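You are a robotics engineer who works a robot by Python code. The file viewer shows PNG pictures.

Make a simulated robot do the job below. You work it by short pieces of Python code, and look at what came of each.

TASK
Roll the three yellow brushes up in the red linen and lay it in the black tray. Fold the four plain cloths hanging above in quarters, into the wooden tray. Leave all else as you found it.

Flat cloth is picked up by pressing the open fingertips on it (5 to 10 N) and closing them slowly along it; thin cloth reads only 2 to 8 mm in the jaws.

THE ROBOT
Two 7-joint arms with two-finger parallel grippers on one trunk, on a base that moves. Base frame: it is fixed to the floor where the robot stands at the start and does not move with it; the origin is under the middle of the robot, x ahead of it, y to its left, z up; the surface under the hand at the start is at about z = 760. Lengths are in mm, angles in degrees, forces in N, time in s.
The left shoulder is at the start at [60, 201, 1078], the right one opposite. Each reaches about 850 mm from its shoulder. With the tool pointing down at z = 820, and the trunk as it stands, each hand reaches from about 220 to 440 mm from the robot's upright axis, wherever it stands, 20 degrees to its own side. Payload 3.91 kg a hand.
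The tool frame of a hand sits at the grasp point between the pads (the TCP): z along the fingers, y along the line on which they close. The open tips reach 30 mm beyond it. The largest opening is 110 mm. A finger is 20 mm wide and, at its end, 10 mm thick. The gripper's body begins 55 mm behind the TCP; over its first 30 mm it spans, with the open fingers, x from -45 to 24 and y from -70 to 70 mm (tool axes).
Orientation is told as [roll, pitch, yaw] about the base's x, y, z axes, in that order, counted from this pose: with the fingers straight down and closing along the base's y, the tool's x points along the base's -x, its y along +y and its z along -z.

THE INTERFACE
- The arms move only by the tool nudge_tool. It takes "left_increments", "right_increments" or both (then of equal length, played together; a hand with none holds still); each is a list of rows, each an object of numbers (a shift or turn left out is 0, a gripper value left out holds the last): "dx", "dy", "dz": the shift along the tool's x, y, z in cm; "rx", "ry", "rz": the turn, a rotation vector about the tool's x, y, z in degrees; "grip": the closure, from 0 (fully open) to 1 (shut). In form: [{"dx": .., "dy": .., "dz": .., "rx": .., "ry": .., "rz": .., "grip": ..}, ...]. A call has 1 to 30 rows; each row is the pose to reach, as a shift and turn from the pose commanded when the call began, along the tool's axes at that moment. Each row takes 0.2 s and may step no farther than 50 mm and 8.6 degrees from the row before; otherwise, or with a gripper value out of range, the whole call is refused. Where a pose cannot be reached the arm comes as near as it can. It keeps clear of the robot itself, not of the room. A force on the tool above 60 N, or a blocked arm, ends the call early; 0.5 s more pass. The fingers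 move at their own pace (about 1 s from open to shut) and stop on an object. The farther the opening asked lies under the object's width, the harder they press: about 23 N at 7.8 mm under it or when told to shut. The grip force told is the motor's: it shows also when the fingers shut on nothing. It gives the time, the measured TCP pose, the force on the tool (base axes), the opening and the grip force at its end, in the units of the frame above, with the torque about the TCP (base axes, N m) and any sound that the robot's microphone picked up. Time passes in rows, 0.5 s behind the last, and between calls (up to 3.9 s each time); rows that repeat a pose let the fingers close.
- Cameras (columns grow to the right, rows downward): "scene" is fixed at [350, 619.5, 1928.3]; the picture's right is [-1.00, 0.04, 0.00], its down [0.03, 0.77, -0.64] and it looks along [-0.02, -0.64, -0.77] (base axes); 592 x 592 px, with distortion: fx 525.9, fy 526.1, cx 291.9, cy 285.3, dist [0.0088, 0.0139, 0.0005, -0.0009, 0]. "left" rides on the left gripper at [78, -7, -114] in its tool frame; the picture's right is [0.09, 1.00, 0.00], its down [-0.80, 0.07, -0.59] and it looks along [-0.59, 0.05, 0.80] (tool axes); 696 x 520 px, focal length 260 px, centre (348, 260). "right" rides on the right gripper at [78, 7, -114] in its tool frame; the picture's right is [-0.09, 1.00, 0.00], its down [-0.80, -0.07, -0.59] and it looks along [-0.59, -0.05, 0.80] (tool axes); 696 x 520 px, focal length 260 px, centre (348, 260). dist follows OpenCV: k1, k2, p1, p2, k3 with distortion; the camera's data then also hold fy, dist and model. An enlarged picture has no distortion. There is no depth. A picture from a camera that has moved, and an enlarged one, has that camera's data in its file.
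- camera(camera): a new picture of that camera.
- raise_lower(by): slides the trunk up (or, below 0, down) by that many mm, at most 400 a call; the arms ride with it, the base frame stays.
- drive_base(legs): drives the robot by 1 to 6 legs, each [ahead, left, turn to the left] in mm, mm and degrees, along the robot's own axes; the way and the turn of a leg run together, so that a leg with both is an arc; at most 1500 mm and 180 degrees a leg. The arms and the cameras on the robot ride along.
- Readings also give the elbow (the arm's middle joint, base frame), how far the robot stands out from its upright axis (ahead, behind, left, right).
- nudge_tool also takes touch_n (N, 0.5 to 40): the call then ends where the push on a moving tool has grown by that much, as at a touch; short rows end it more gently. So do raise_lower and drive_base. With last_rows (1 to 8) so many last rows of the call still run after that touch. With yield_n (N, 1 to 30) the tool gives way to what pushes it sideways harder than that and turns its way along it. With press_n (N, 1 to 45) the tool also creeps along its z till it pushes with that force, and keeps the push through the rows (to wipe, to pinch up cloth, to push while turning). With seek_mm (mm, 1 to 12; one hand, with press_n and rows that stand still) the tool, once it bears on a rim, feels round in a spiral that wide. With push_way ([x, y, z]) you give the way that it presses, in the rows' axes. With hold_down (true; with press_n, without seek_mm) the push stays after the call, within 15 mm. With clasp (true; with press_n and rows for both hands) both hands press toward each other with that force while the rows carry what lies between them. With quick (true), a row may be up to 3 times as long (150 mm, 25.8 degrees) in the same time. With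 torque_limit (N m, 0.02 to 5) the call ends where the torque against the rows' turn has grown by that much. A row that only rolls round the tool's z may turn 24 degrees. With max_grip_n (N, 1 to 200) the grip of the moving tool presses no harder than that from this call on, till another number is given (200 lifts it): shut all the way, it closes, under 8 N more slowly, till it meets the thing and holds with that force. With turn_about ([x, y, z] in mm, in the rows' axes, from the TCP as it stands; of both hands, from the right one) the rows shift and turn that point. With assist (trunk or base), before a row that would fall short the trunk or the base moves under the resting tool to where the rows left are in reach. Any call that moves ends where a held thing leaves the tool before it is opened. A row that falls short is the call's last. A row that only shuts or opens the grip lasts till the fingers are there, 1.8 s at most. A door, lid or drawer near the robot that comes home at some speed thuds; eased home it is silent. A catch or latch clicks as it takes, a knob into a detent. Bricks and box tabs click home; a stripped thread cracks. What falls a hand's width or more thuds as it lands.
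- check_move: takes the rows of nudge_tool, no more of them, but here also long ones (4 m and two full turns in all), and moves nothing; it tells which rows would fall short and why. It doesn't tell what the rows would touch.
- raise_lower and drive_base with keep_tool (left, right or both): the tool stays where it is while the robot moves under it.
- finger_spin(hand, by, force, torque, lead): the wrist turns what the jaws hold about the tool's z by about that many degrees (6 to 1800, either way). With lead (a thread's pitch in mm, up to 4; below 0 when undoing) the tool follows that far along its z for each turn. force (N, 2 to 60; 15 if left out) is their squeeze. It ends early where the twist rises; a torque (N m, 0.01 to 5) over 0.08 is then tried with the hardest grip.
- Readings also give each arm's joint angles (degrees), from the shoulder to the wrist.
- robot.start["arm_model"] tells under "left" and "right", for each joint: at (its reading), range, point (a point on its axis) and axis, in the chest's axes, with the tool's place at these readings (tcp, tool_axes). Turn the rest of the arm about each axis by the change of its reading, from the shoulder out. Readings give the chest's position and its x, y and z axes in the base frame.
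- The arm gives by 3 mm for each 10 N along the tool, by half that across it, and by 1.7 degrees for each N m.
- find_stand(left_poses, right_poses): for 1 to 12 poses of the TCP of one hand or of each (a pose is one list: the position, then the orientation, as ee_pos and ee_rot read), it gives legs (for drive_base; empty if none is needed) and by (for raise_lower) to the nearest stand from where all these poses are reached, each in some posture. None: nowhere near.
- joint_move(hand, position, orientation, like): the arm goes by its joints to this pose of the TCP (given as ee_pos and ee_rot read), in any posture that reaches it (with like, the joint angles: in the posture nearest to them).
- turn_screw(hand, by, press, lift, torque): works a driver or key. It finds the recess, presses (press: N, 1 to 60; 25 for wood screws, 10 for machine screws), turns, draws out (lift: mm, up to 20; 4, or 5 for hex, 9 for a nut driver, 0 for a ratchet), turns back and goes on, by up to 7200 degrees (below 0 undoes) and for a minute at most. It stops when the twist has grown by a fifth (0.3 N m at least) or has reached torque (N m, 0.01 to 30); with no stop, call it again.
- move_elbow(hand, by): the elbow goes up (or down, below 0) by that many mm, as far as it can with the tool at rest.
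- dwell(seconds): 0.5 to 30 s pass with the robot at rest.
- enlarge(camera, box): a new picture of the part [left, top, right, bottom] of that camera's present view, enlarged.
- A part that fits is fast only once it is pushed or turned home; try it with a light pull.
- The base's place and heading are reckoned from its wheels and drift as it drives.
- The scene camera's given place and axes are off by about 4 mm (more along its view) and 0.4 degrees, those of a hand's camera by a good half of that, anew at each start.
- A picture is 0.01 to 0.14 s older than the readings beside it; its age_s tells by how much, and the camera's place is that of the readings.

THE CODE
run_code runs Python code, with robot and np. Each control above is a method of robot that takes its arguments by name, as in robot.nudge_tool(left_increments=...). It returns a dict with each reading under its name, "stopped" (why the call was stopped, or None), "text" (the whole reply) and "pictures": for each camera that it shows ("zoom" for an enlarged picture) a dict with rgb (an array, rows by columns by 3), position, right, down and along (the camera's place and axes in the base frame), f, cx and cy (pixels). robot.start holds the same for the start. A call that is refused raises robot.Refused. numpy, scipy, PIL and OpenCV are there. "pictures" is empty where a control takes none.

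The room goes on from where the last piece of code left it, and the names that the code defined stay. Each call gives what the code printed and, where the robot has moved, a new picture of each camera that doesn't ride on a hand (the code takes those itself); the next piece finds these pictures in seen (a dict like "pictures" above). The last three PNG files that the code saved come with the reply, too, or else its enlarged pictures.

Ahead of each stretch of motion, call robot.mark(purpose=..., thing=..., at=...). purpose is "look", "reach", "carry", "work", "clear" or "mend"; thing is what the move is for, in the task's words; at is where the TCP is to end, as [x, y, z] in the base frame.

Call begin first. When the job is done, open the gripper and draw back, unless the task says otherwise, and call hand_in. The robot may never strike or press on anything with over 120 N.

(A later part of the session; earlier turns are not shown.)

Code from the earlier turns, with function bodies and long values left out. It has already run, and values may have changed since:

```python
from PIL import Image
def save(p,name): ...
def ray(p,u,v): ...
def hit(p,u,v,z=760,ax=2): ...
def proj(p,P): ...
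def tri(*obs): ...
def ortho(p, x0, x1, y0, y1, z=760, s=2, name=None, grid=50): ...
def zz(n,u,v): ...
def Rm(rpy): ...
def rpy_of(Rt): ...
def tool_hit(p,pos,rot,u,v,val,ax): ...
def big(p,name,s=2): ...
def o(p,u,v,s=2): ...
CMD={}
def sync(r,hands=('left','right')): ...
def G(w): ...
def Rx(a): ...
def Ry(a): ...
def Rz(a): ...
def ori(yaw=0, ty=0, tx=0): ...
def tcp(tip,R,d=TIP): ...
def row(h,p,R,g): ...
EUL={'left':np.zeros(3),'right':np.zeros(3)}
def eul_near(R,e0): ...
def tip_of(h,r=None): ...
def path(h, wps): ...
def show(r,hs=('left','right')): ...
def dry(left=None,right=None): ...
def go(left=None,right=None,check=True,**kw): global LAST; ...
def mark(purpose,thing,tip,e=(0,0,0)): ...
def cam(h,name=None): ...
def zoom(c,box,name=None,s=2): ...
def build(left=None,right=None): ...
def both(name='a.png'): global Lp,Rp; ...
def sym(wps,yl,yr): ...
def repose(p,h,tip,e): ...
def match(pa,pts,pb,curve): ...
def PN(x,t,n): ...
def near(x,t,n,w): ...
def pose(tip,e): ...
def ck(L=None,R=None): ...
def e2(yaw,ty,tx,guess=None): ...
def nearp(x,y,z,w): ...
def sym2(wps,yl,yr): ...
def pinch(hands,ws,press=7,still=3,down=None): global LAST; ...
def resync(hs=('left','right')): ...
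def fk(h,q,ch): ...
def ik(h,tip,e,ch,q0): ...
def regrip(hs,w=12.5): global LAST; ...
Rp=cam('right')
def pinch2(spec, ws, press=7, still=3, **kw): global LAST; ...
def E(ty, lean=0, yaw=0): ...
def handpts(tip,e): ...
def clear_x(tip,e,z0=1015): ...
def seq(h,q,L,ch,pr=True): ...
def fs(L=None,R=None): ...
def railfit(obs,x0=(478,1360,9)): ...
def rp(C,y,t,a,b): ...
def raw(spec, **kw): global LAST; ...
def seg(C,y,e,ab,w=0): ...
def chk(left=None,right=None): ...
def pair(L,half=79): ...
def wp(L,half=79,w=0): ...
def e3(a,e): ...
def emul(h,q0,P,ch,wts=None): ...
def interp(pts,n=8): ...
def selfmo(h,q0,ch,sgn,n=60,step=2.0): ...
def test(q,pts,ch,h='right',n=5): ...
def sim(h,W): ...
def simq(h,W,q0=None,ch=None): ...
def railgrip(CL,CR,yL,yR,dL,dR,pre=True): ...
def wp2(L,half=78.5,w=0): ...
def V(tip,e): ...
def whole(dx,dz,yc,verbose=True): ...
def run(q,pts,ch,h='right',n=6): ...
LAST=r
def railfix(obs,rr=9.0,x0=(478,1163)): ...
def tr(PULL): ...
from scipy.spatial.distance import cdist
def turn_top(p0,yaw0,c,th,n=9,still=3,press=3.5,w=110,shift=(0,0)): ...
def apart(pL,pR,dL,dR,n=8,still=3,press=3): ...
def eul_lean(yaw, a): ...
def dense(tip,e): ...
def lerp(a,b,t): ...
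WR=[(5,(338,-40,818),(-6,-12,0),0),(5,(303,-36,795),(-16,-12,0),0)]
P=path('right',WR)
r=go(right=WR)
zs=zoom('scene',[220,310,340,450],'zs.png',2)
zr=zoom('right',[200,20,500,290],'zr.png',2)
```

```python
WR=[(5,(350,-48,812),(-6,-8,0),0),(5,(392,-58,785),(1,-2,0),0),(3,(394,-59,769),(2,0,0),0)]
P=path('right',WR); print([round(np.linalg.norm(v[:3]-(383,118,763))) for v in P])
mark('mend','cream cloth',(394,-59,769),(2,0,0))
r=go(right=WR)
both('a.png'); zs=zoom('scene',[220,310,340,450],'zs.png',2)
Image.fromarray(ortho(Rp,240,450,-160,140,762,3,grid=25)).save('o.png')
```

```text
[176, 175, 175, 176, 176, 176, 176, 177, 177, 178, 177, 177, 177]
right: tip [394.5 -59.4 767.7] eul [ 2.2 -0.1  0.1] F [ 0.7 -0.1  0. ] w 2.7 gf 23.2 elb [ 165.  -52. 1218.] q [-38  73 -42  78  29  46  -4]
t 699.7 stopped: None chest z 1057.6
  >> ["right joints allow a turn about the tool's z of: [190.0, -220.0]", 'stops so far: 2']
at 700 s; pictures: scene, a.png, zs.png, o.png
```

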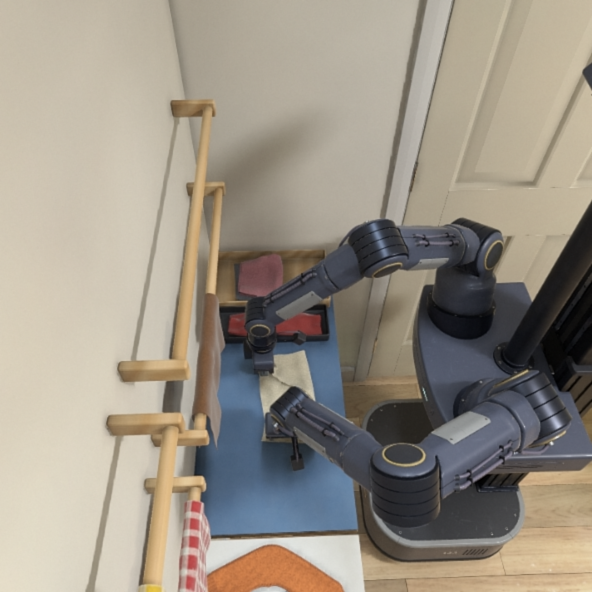

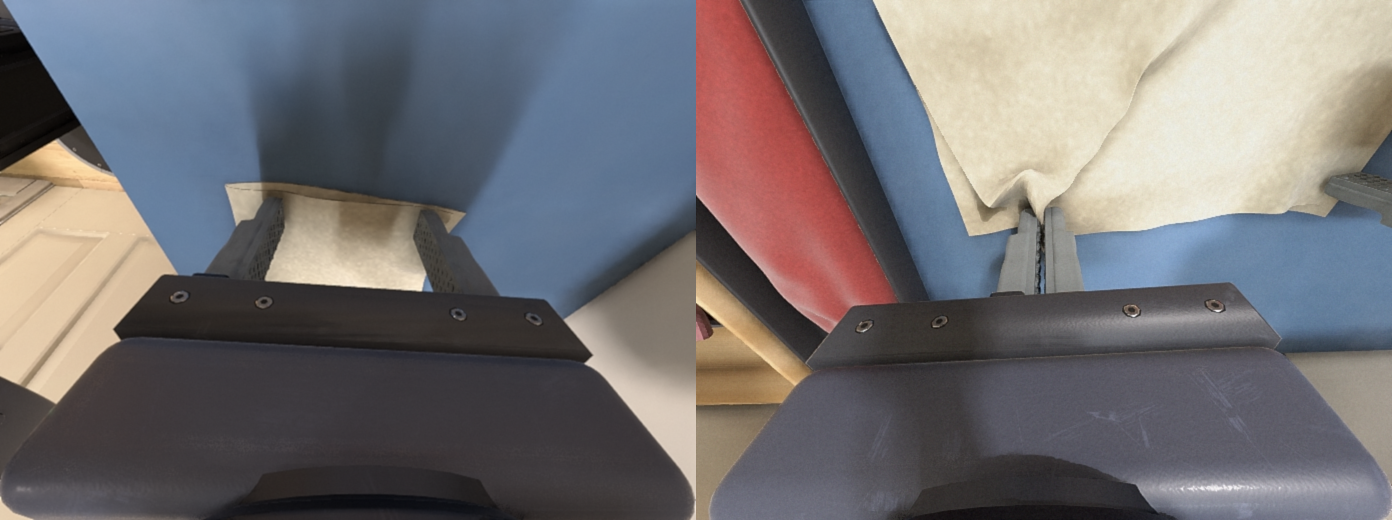

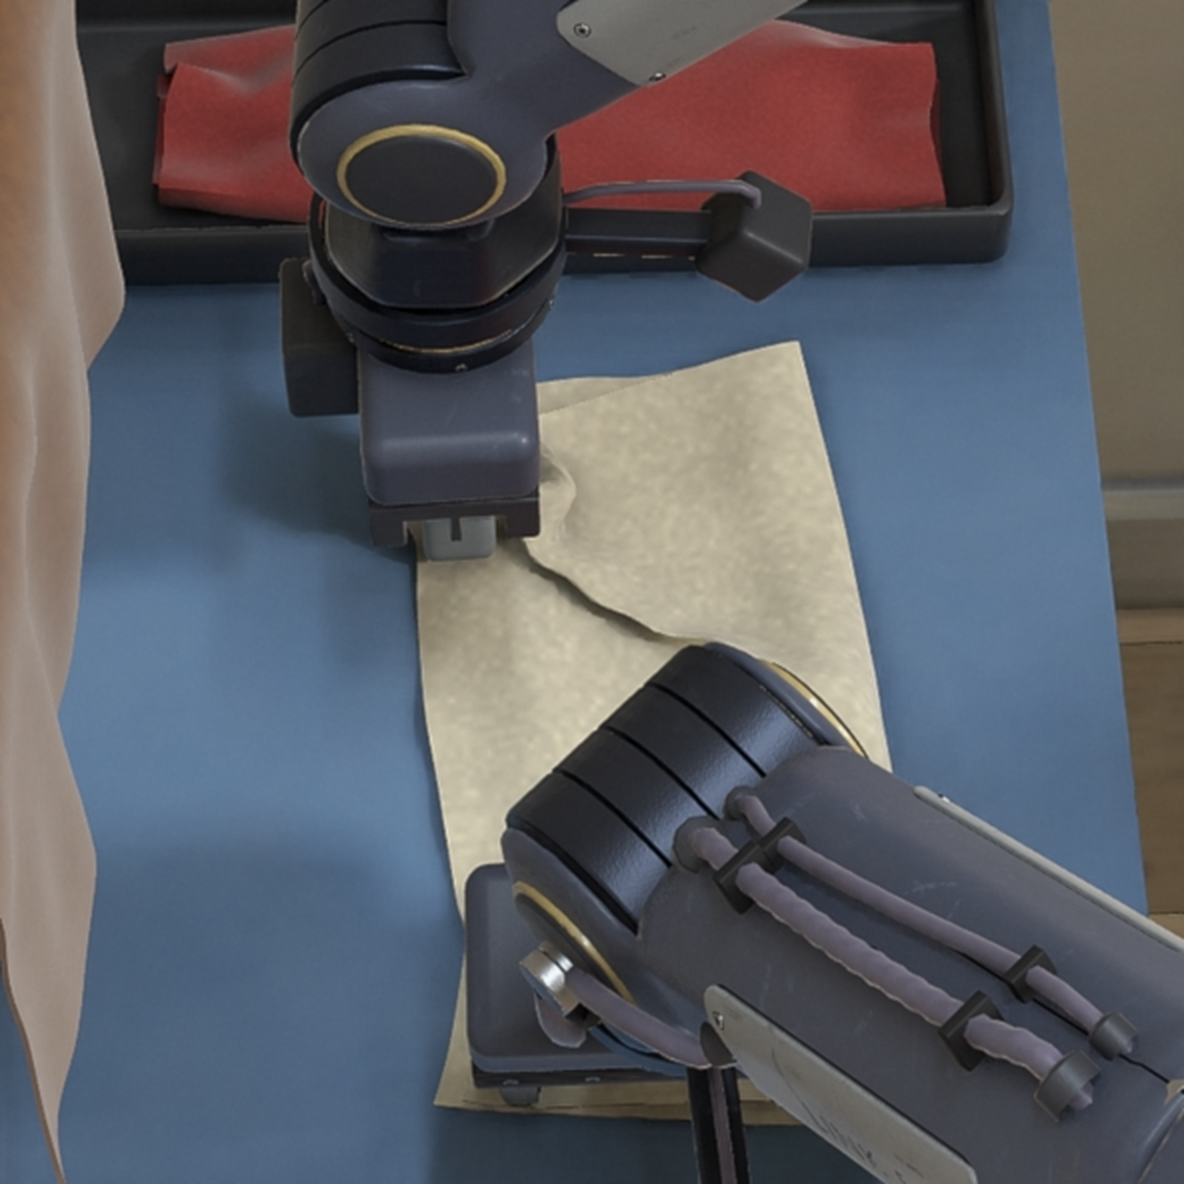

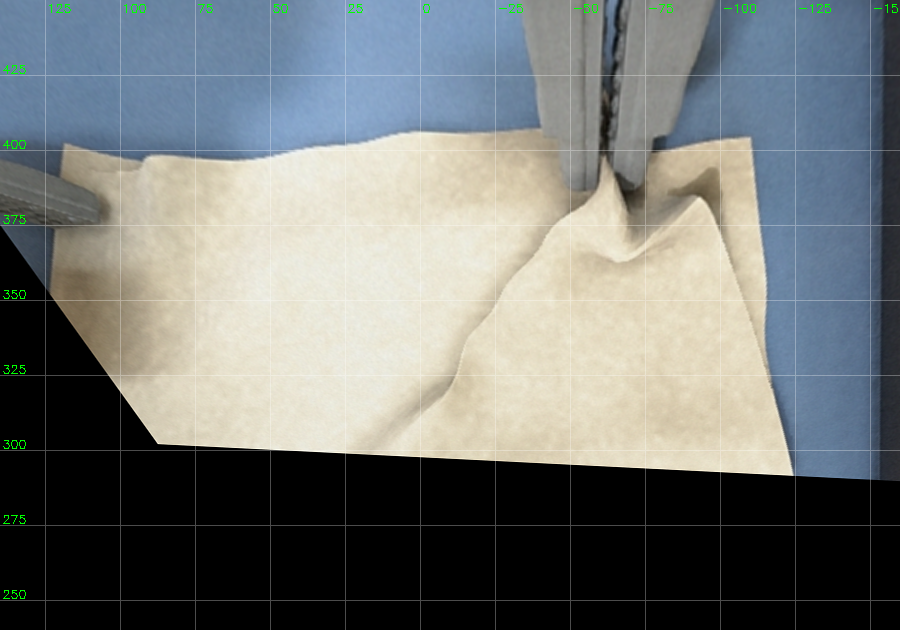

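```python
mark('mend','cream cloth',(368,-96,806),(96,0,0))
WR=[(3,(376,-48,770),(0,0,0),0),(2,(376,-48,772),(0,0,0),18),(3,(376,-50,806),(6,0,0),24),(13,(367,-94,806),(94,0,0),50)]
sim('right',WR); P=path('right',WR); print([round(cdist(dense(tip_of('left'),EUL['left']),dense(v[:3],v[3:6])).min()) for v in P])
r=go(right=WR)
both('a.png'); zs=zoom('scene',[220,310,340,450],'zs.png',2)
Image.fromarray(ortho(Rp,240,450,-160,60,762,4,grid=25)).save('o.png')
```

```text
right elb y -141..-41 x<=163 z>=1219 end [ 163. -142. 1272.] qend [-27  58 -23  87   0  42 -81] qmin [-42  58 -43  79   0  42 -81] qmax [-27  73 -23  87  30  48  -2]
[45, 40, 37, 37, 37, 39, 43, 47, 48, 50, 50, 48, 48, 53, 60, 70, 75, 78, 83, 88, 90]
right: tip [367.6 -95.1 804.8] eul [94.3  0.1 -0.1] F [ 1.  -0.4 -0.2] w 50.0 gf 0.1 elb [ 162. -142. 1273.] q [-27  58 -24  87   0  42 -81]
t 705.3 stopped: None chest z 1057.7
  >> ["right joints allow a turn about the tool's z of: [290.0, -130.0]", 'stops so far: 2']
at 705 s; pictures: scene, a.png, zs.png, o.png
```

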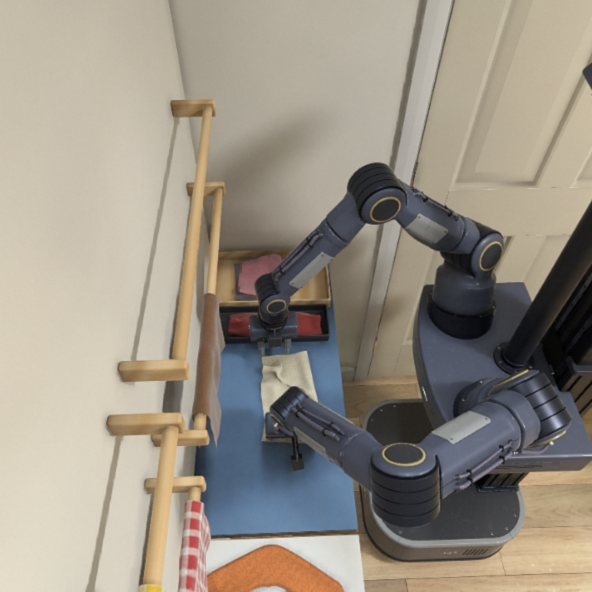

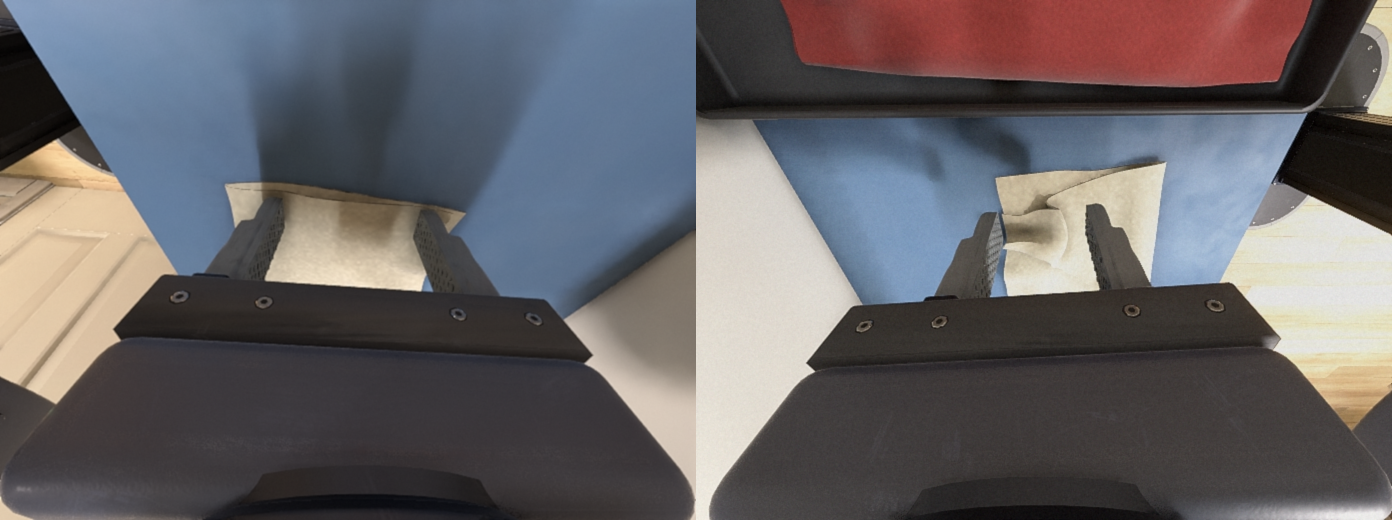

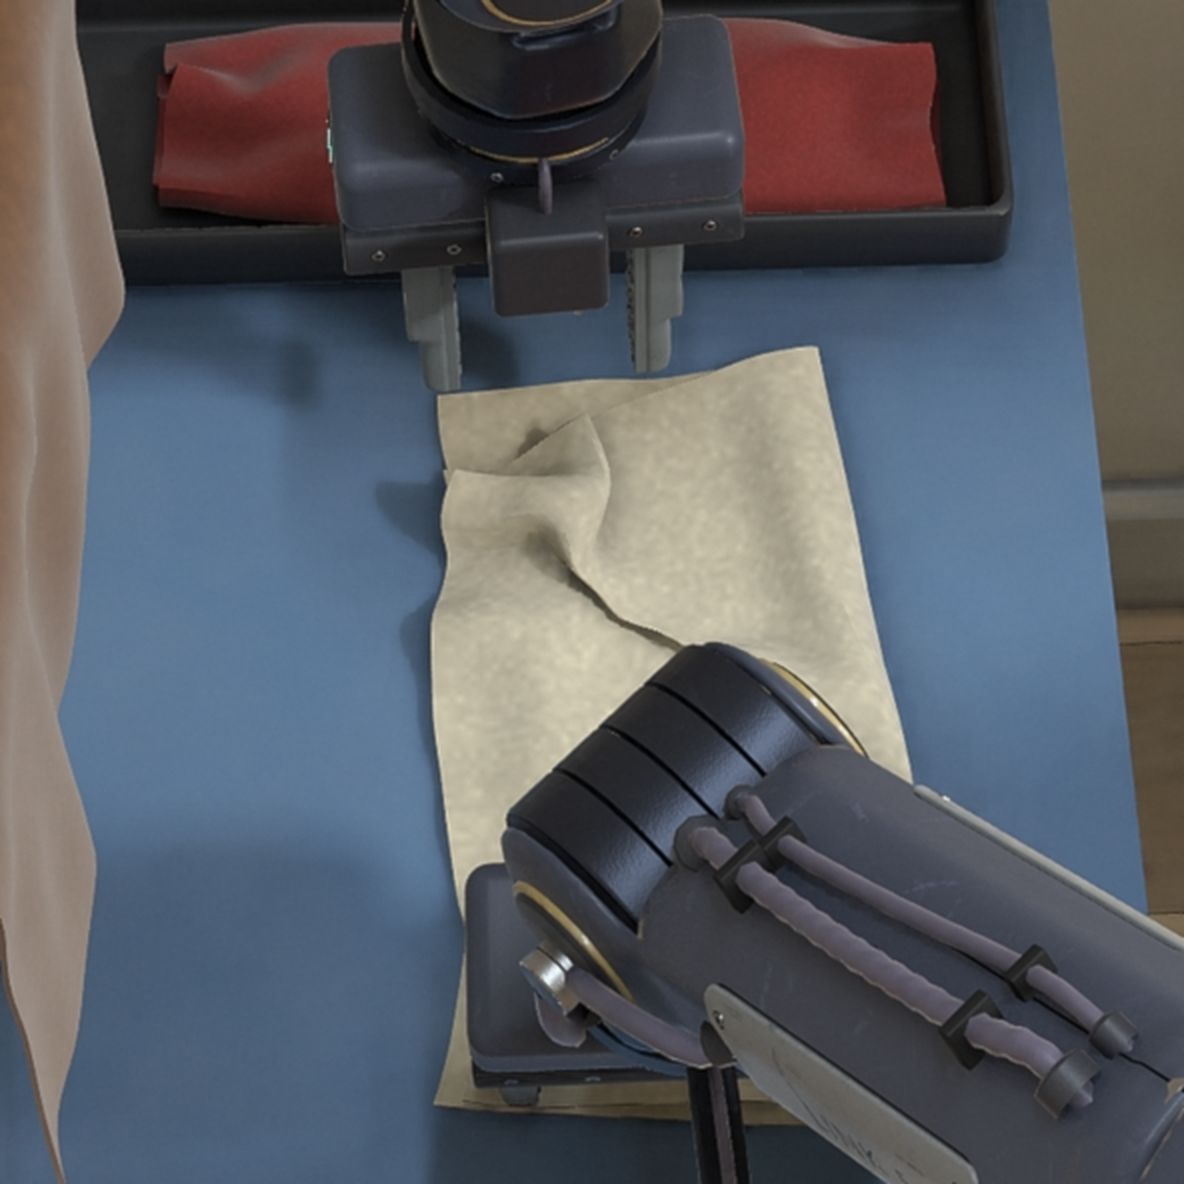

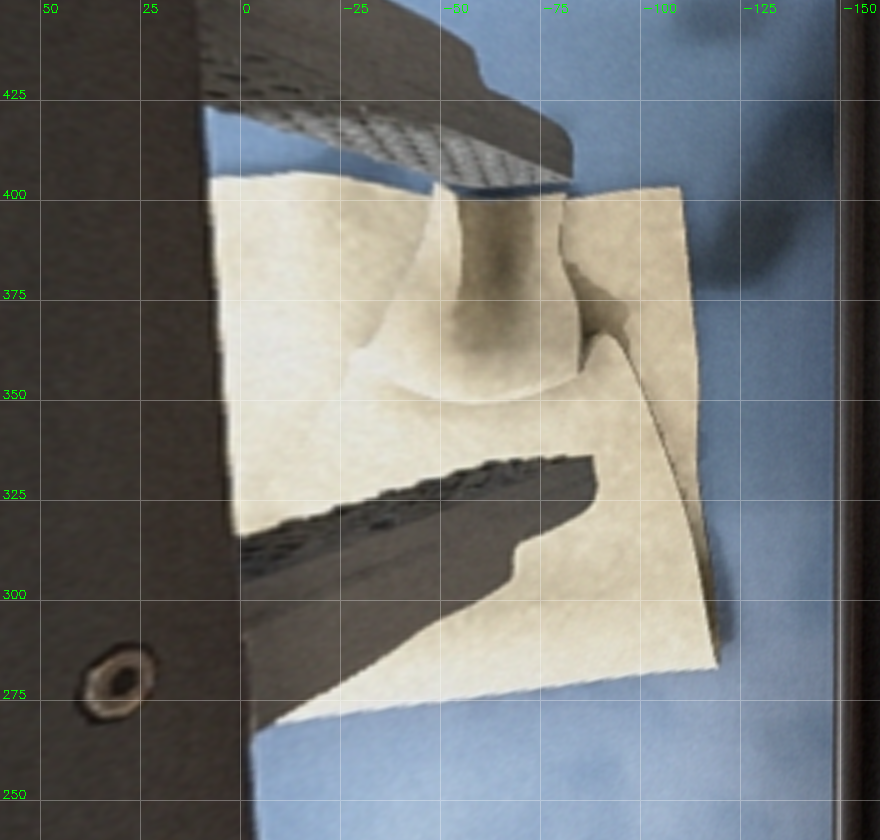

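```python
mark('mend','cream cloth',(344,-98,762),(89,0,0))
r=go(right=[(5,(364.5,-95,768),(83.2,0,0),50)])
far=np.array([394.,-98.5]); L=[]
n=9
for k in [0,0,0]+list(range(1,n+1))+[n]:
    near=lerp((334.5,-91.4),(294,-97),k/n); d=near-far; D=np.linalg.norm(d)
    L.append(((*((near+far)/2),768),(np.degrees(np.arctan2(-d[0],d[1])),0,0),D-10))
r=raw({'right':L},press_n=6); sync(r,('right',)); CMD['right'][2]=G(L[-1][2])
both('a.png'); zs=zoom('scene',[220,310,340,450],'zs.png',2)
zr=zoom('right',[250,130,520,300],'zr.png',2)
```

```text
right: tip [364.7 -96.1 766.9] eul [83.3  0.3 -0.2] F [ 1.  -0.4 -0.2] w 50.0 gf 0.1 elb [ 176. -130. 1250.] q [-27  63 -25  87   4  38 -73]
t 706.7 stopped: None chest z 1057.7
  >> ["right joints allow a turn about the tool's z of: [280.0, -140.0]", 'stops so far: 2']
right: tip [345.2 -98.3 762.2] eul [89.2  0.7  0.2] F [2.7 0.6 5.9] w 89.8 gf 0.0 elb [ 174. -138. 1256.] q [-26  61 -23  92   2  35 -77]
t 709.5 stopped: None chest z 1057.7
  >> ["right joints allow a turn about the tool's z of: [290.0, -140.0]", 'stops so far: 2']
at 710 s; pictures: scene, a.png, zs.png, zr.png
```

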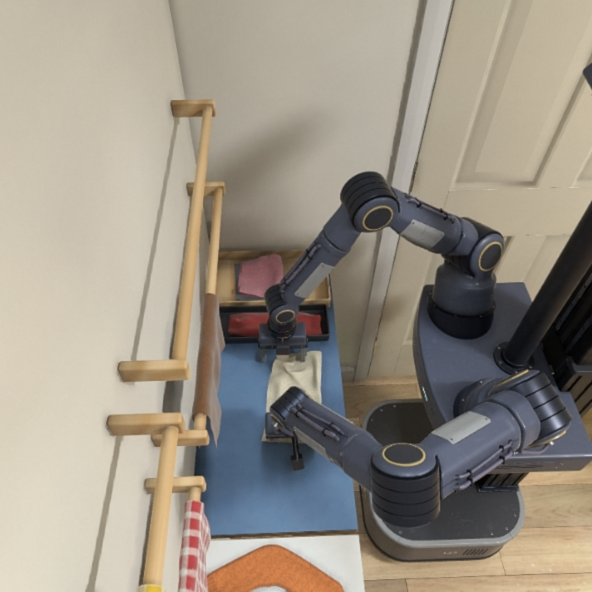

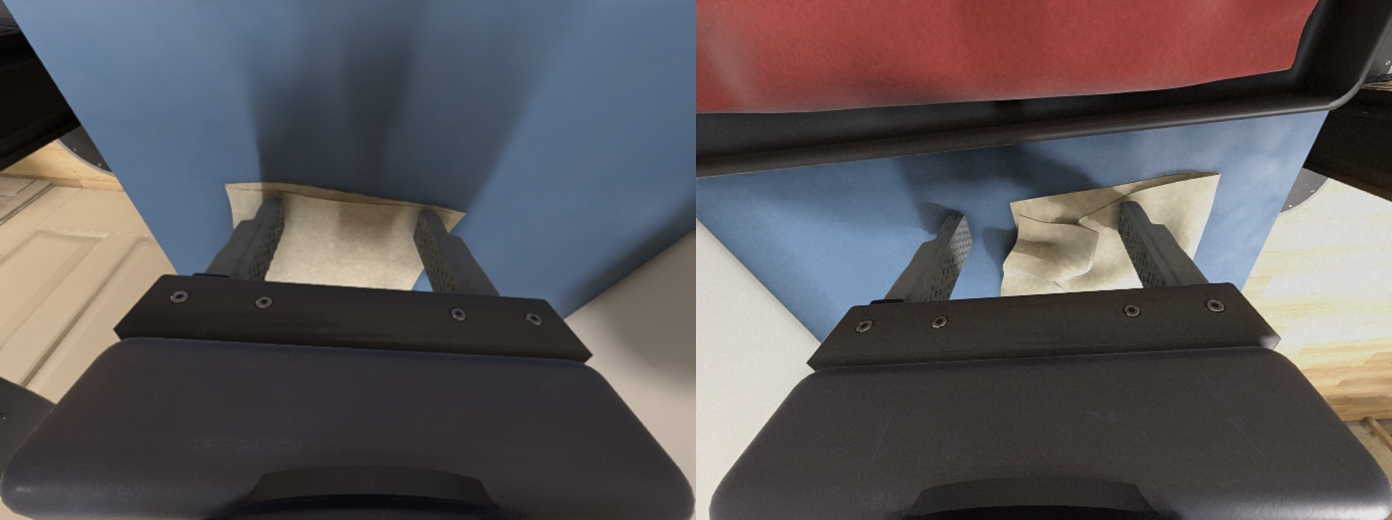

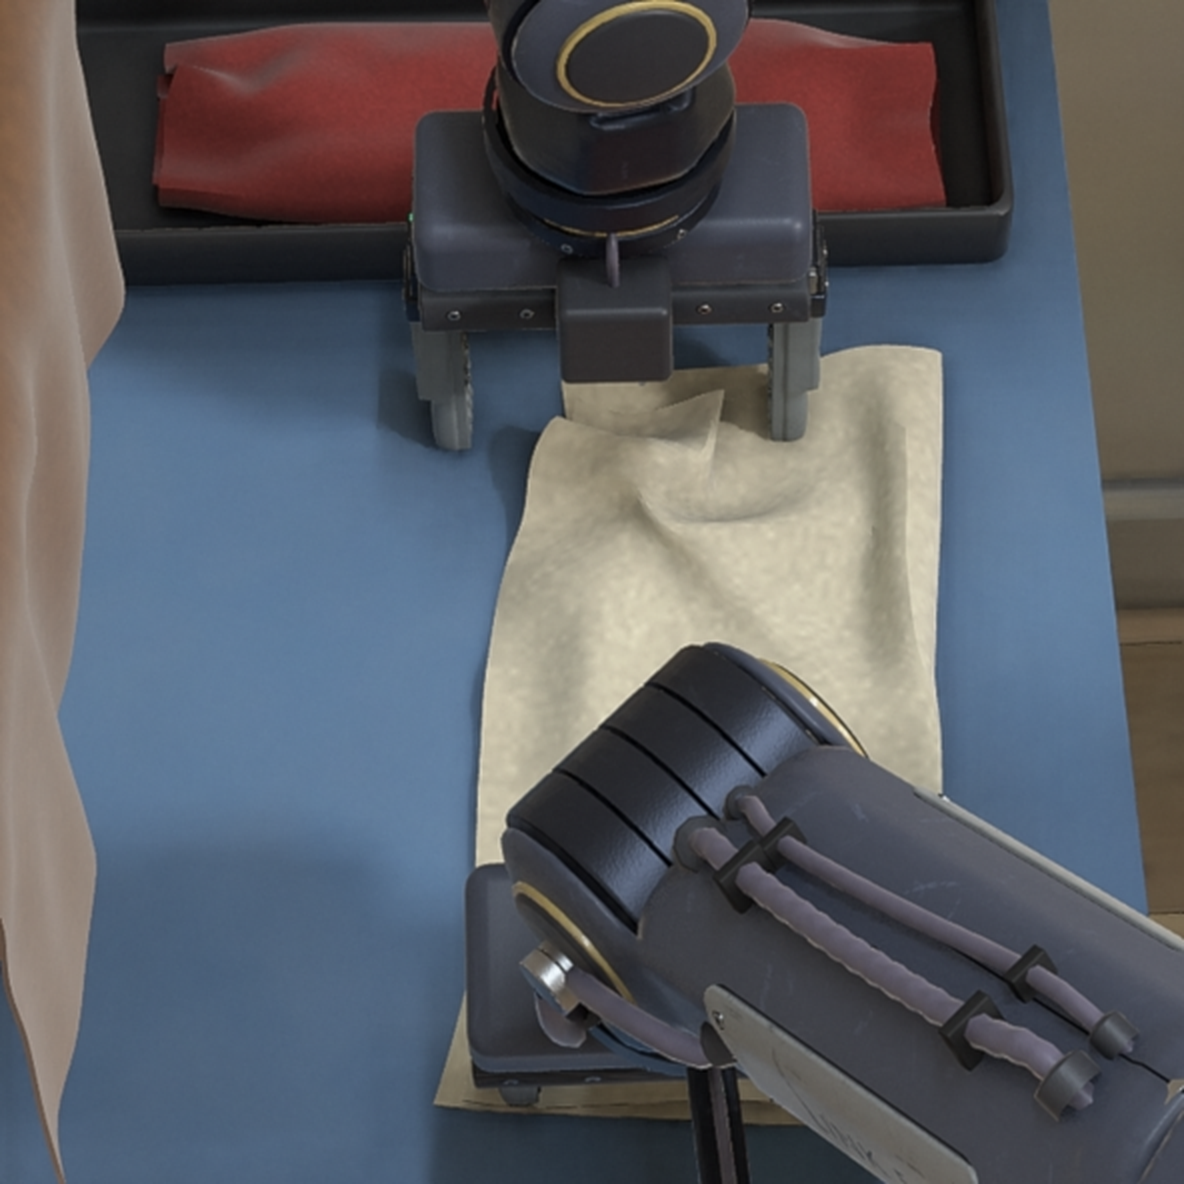

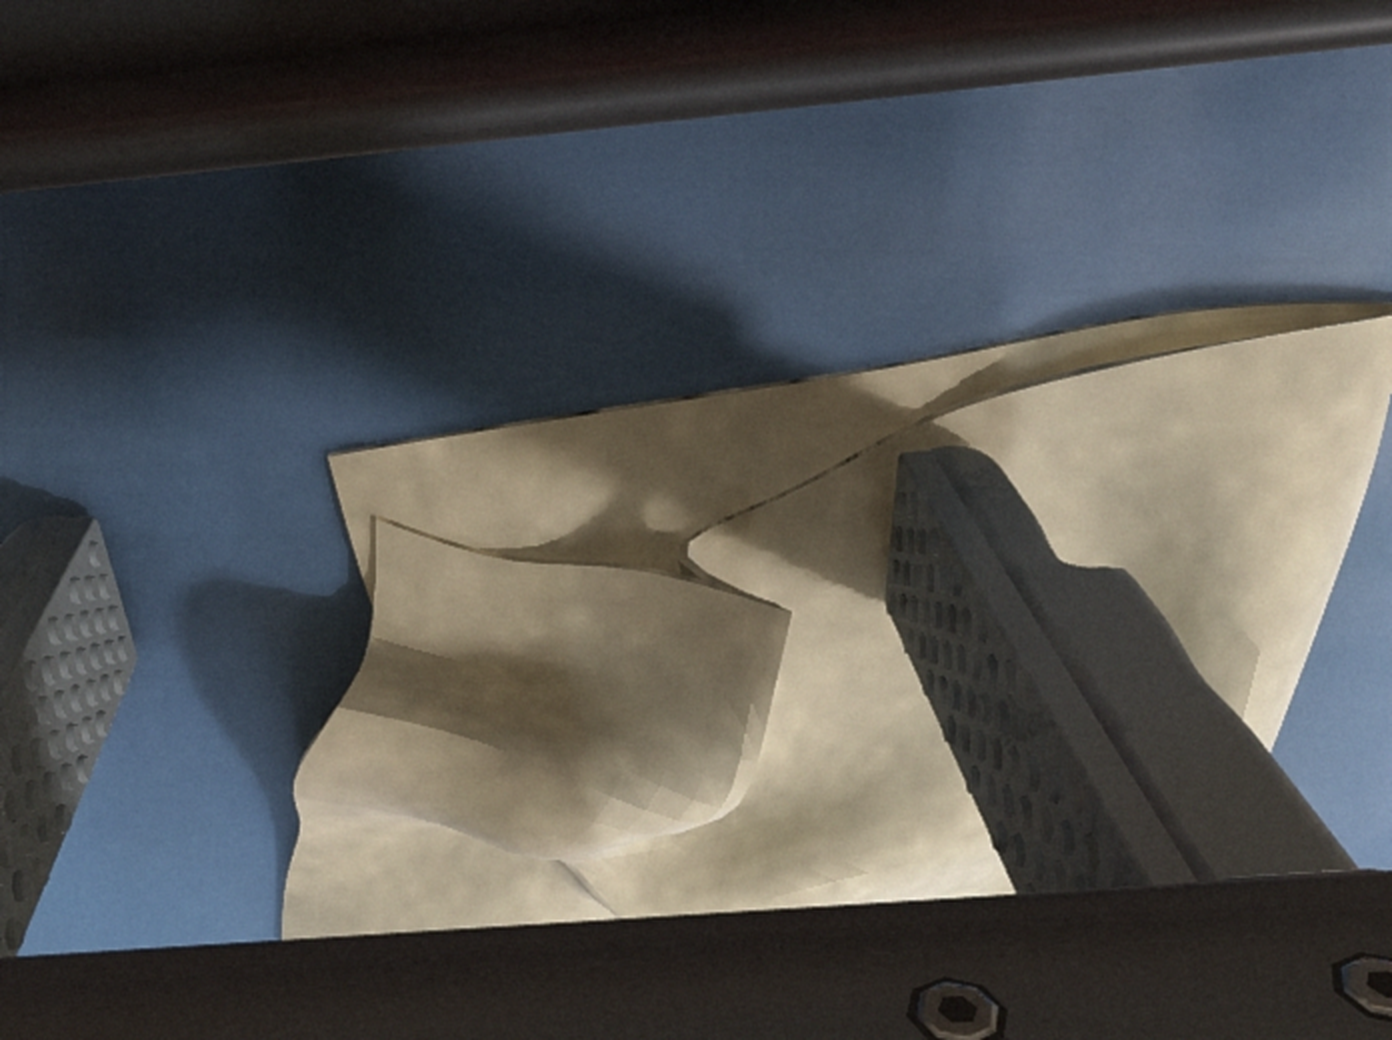

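```python
im=ortho(Rp,220,420,-140,-20,762,5,grid=10); Image.fromarray(im).save('o.png')
print('BR',hit(*o(zr,329,455),761.3).round(1),'TR',hit(*o(zr,373,517),765).round(1), 'edge',hit(*o(zr,590,412),761.3).round(1),hit(*o(zr,560,565),768).round(1))
print(LAST['right_ft_torque'],LAST['right_wrist_force'])
```

```text
BR [ 364.5 -114.3  761.3] TR [ 360.2 -107.8  765. ] edge [ 334.5 -116.3  761.3] [ 339.3 -101.   768. ]
[0.02, 0.35, -0.05] [2.7, 0.6, 5.9]
at 710 s; pictures: o.png
```

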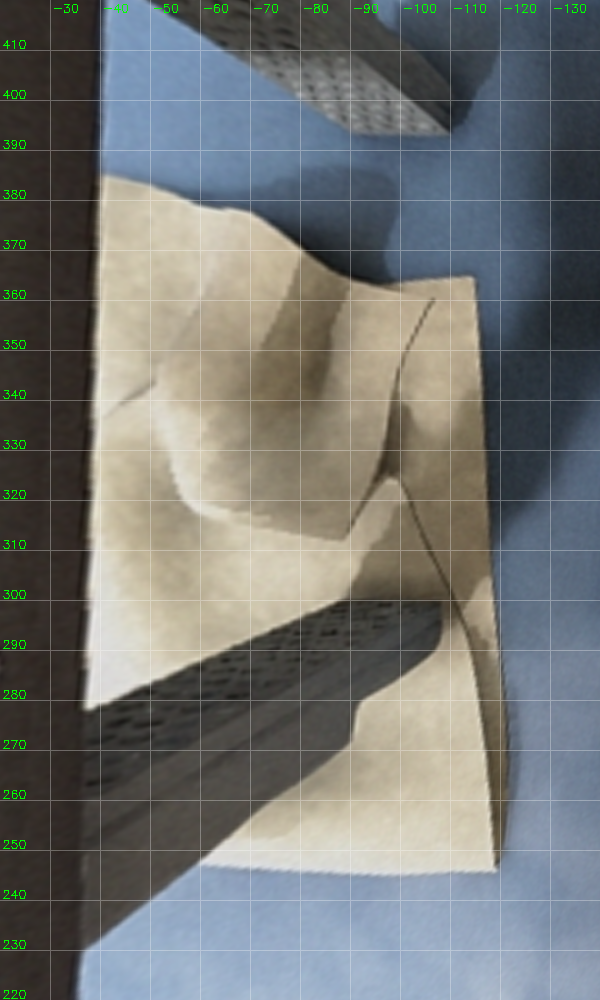

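```python
def two(far,near,dz,z):
    far=np.array(far,float); near=np.array(near,float); d=near-far; D=np.linalg.norm(d)
    return ((*((near+far)/2),z),(np.degrees(np.arctan2(-d[0],d[1])),np.degrees(dz/abs(d[0])),0),D-10)
t,e_,w=two((343,-111),(293,-99),1.5,766); print(np.round(t,1),np.round(e_,1),w)
mark('mend','cream cloth',t,e_)
r=go(right=[(3,(343,-99,786),(88,0.5,0),88),(4,(t[0],t[1],786),e_,w),(3,t,e_,w)])
tq0=np.array(r['right_ft_torque']); F0=np.array(r['right_wrist_force'])
r=raw({'right':[(t,e_,w)]*5},press_n=8); 
print('torque',np.array(r['right_ft_torque'])-tq0,'F',np.array(r['right_wrist_force'])-F0)
zr=zoom('right',[250,130,520,300],'zr.png',2)
```

```text
[ 318. -105.  766.] [76.5  1.7  0. ] 41.419840528729765
right: tip [ 317.1 -105.7  764. ] eul [76.8  1.1 -0. ] F [ 1.2 -0.4  0.6] w 41.5 gf 0.1 elb [ 163. -133. 1269.] q [-28  59 -26  98   5  32 -67]
t 712.0 stopped: None chest z 1057.7
  >> ["right joints allow a turn about the tool's z of: [280.0, -150.0]", 'stops so far: 2']
right: tip [ 317.3 -105.7  763.1] eul [76.7  0.7 -0. ] F [ 0.1 -1.3  7.4] w 41.5 gf 0.1 elb [ 163. -132. 1268.] q [-28  59 -26  98   5  31 -67]
t 713.2 stopped: None chest z 1057.7
  >> ['left_mean force: [0.25, -1.15, 6.04]', 'right_mean force: [0.11, -1.16, 7.43]', "right joints allow a turn about the tool's z of: [280.0, -150.0]", 'stops so far: 2']
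torque [-0.  -0.2 -0. ] F [-1.1 -0.9  6.8]
at 713 s; pictures: scene, zr.png
```

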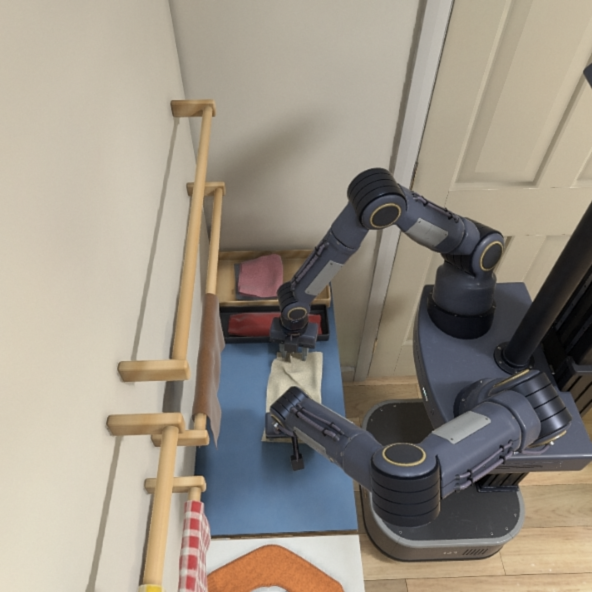

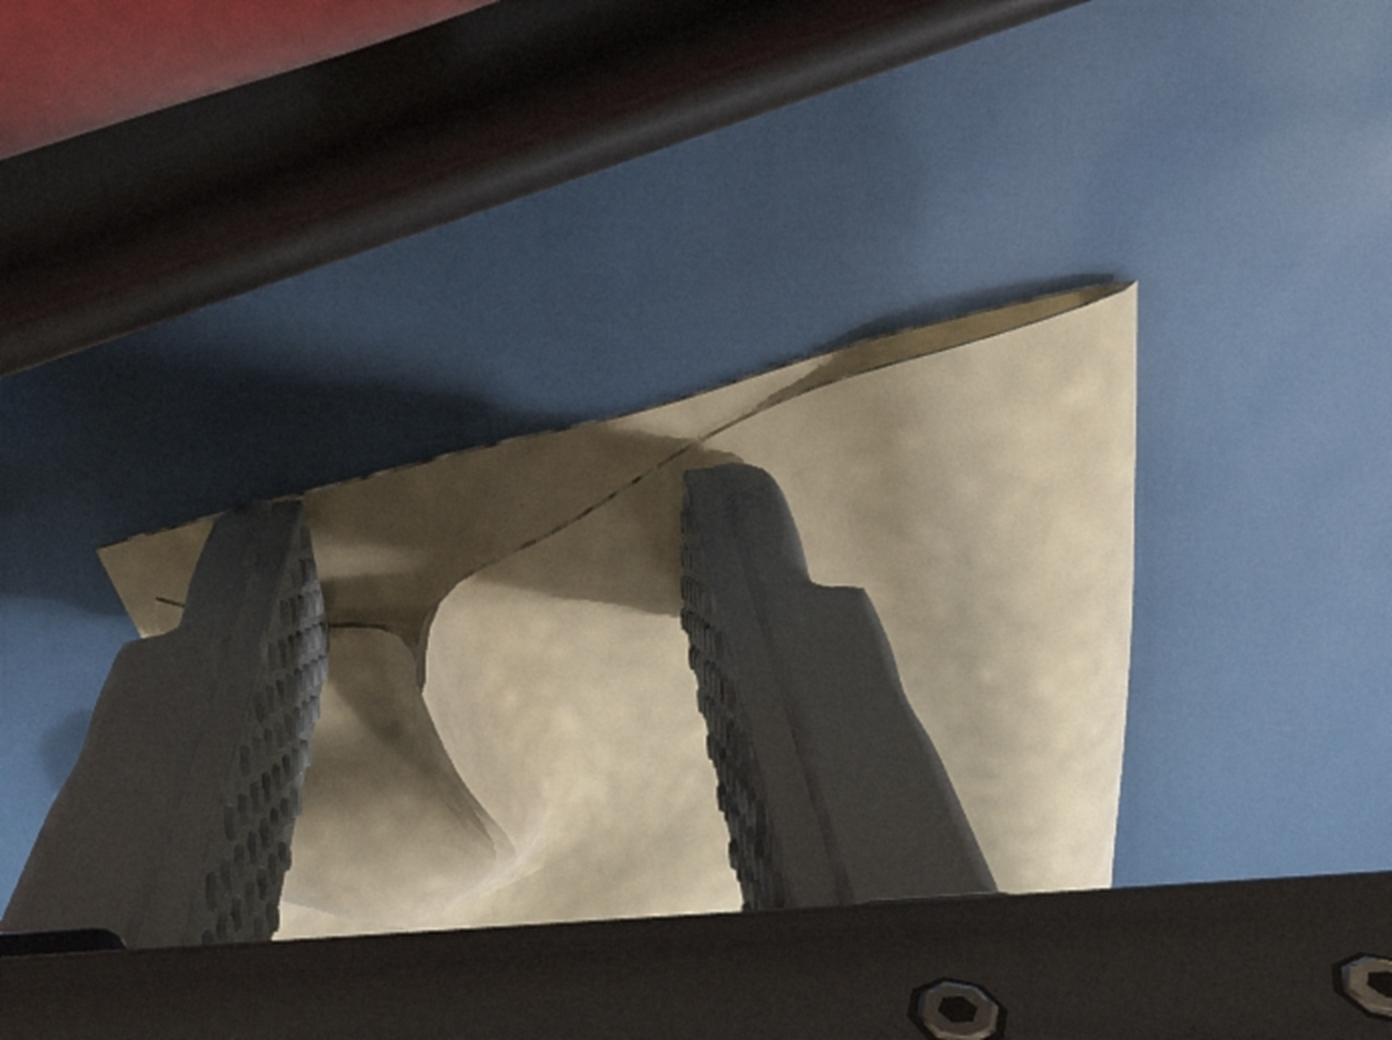

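```python
sync(r,('right',)); CMD['right'][2]=G(w)
t,e_,w=two((344,-118),(293,-100),1.2,765); 
r=go(right=[(1,(317.5,-106,770),None,None),(2,(t[0],t[1],769),e_,w),(2,t,e_,w)])
tq0=np.array(r['right_ft_torque']); F0=np.array(r['right_wrist_force'])
r=raw({'right':[(t,e_,w)]*5},press_n=9)
def share(r,w):
    dF=np.array(r['right_wrist_force'])-F0; dT=np.array(r['right_ft_torque'])-tq0
    R_=Rm(r['right_ee_rot']); u=-R_[:,1]; u[2]=0; u/=np.linalg.norm(u); ax=np.cross([0,0,1],u)
    tau=np.dot(dT-np.cross([0,0,-0.03],dF),ax); lever=-tau/dF[2]*1000; h=w/2+5
    print('dF',dF.round(1),'dT',[round(x,2) for x in dT],'lever %.0f of %.0f -> far %.1f near %.1f'%(lever,h,dF[2]*(1+lever/h)/2,dF[2]*(1-lever/h)/2))
share(r,w)
zr=zoom('right',[250,130,520,300],'zr.png',2)
```

```text
right: tip [ 318.1 -109.3  763. ] eul [70.5  2.  -0.2] F [ 0.5 -0.2  1.6] w 47.6 gf 0.1 elb [ 164. -131. 1266.] q [-29  60 -27  97   6  33 -63]
t 715.0 stopped: None chest z 1057.7
  >> ["right joints allow a turn about the tool's z of: [280.0, -160.0]", 'stops so far: 2']
right: tip [ 318.6 -109.4  762.5] eul [70.4  1.7 -0.3] F [-1.4 -1.8 10.8] w 43.5 gf 0.0 elb [ 165. -130. 1266.] q [-29  60 -27  97   6  33 -63]
t 716.2 stopped: None chest z 1057.7
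  >> ['left_mean force: [0.22, -1.07, 6.02]', 'right_mean force: [-0.38, -1.18, 7.53]', "right joints allow a turn about the tool's z of: [280.0, -160.0]", 'stops so far: 2']
dF [-1.9 -1.6  9.2] dT [np.float64(-0.09), np.float64(-0.18), np.float64(-0.05)] lever 26 of 27 -> far 9.0 near 0.2
at 716 s; pictures: scene, zr.png
```

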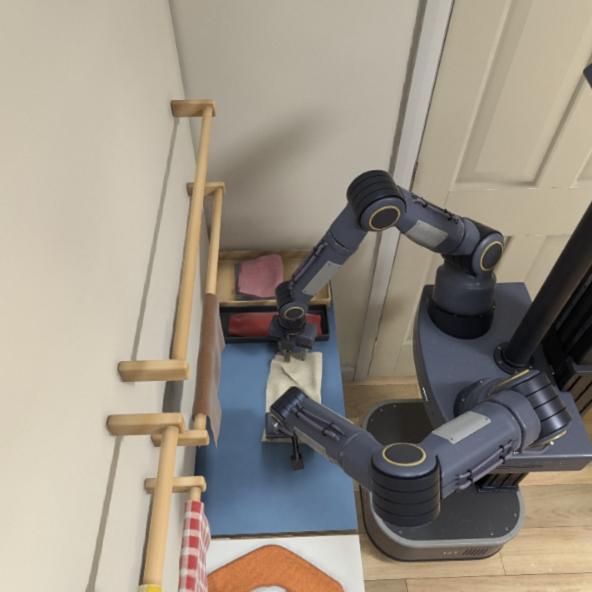

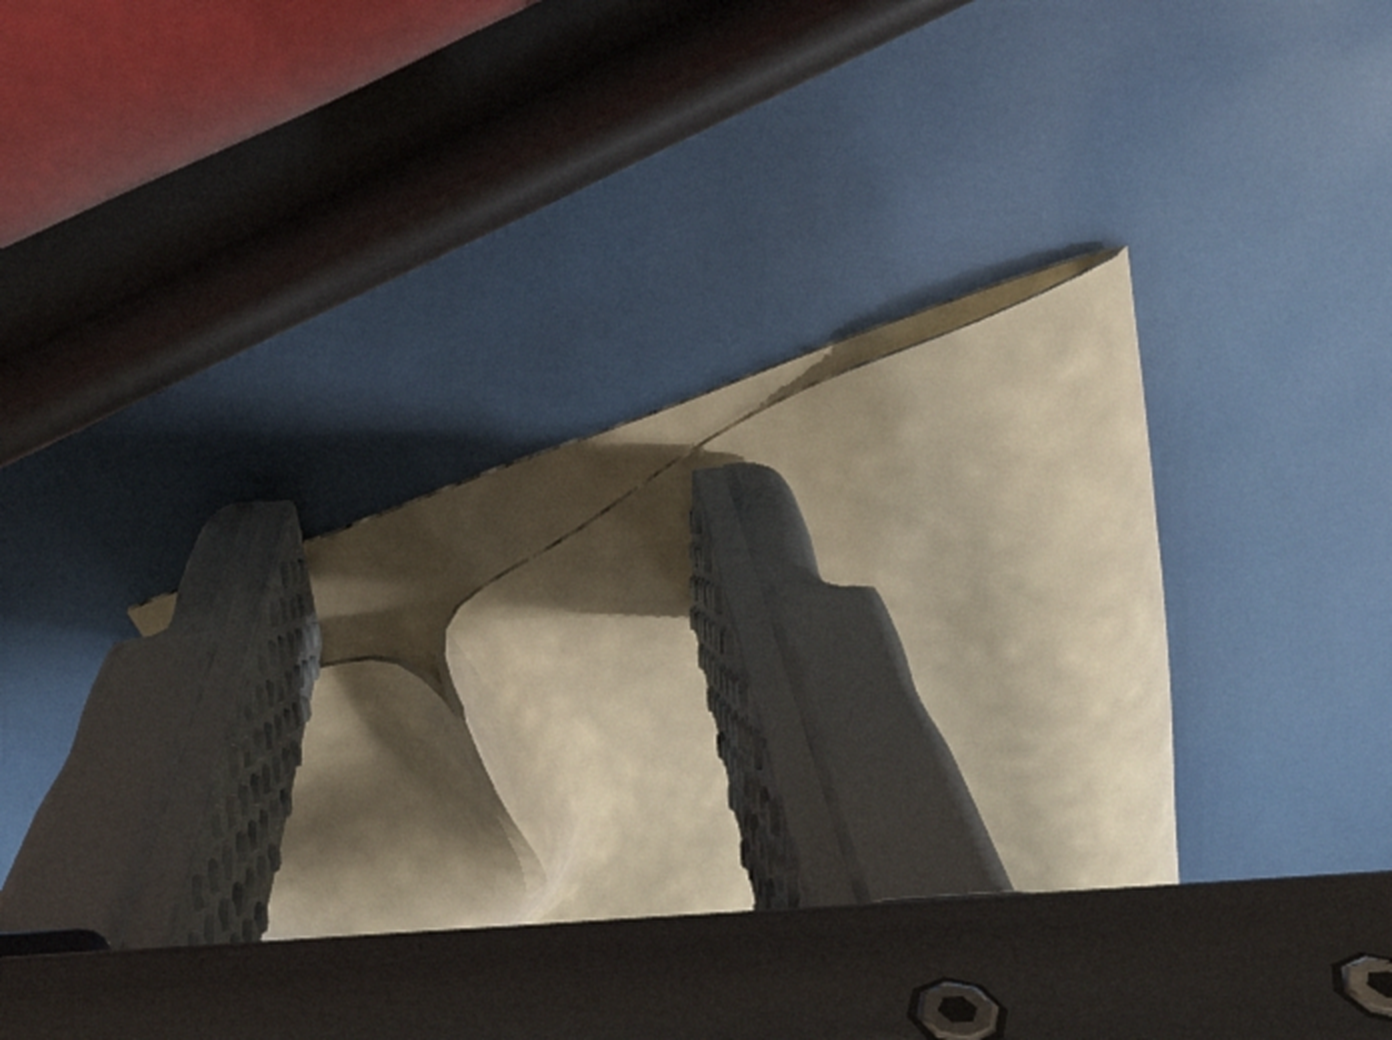

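```python
near=(293,-100); zc=762.0
def pull(far0,far1,dz0,dz1,n=4,still=2,press=10):
    z=tip_of('right',LAST)[2]-1.5
    CMD['right'][0][2]=CMD['right'][0][2]
    L=[two(lerp(far0,far1,k/n),near,dz0+(dz1-dz0)*k/n,zc_) for k in [0]*still+list(range(1,n+1))+[n]]
    r=raw({'right':L},press_n=press); share(r,L[-1][2]); return r,L
# keep the commanded height that the last press left
sync(LAST,('right',)); CMD['right'][2]=G(w); CMD['right'][0]=CMD['right'][0]+CMD['right'][1][:,2]*0.3*9
zc_=tip_of('right')[2]; print(zc_, tip_of('right'), eul_near(CMD['right'][1],np.array([70,0,0.])))
r,L=pull((344,-118),(358,-117),0.9,0.9)
zr=zoom('right',[230,130,520,300],'zr.png',2)
```

```text
759.8152382087575 [ 318.5 -109.4  759.8] [70.4  1.7 -0.3]
right: tip [ 324.8 -107.8  762.3] eul [75.6  0.9  0.4] F [-1.6  0.  10.4] w 56.4 gf 0.0 elb [ 167. -138. 1265.] q [-27  60 -25  96   4  32 -67]
t 718.0 stopped: None chest z 1057.7
  >> ["right joints allow a turn about the tool's z of: [280.0, -150.0]", 'stops so far: 2']
dF [-2.1  0.2  8.8] dT [np.float64(-0.07), np.float64(0.04), np.float64(-0.02)] lever 5 of 34 -> far 5.0 near 3.8
at 718 s; pictures: scene, zr.png
```

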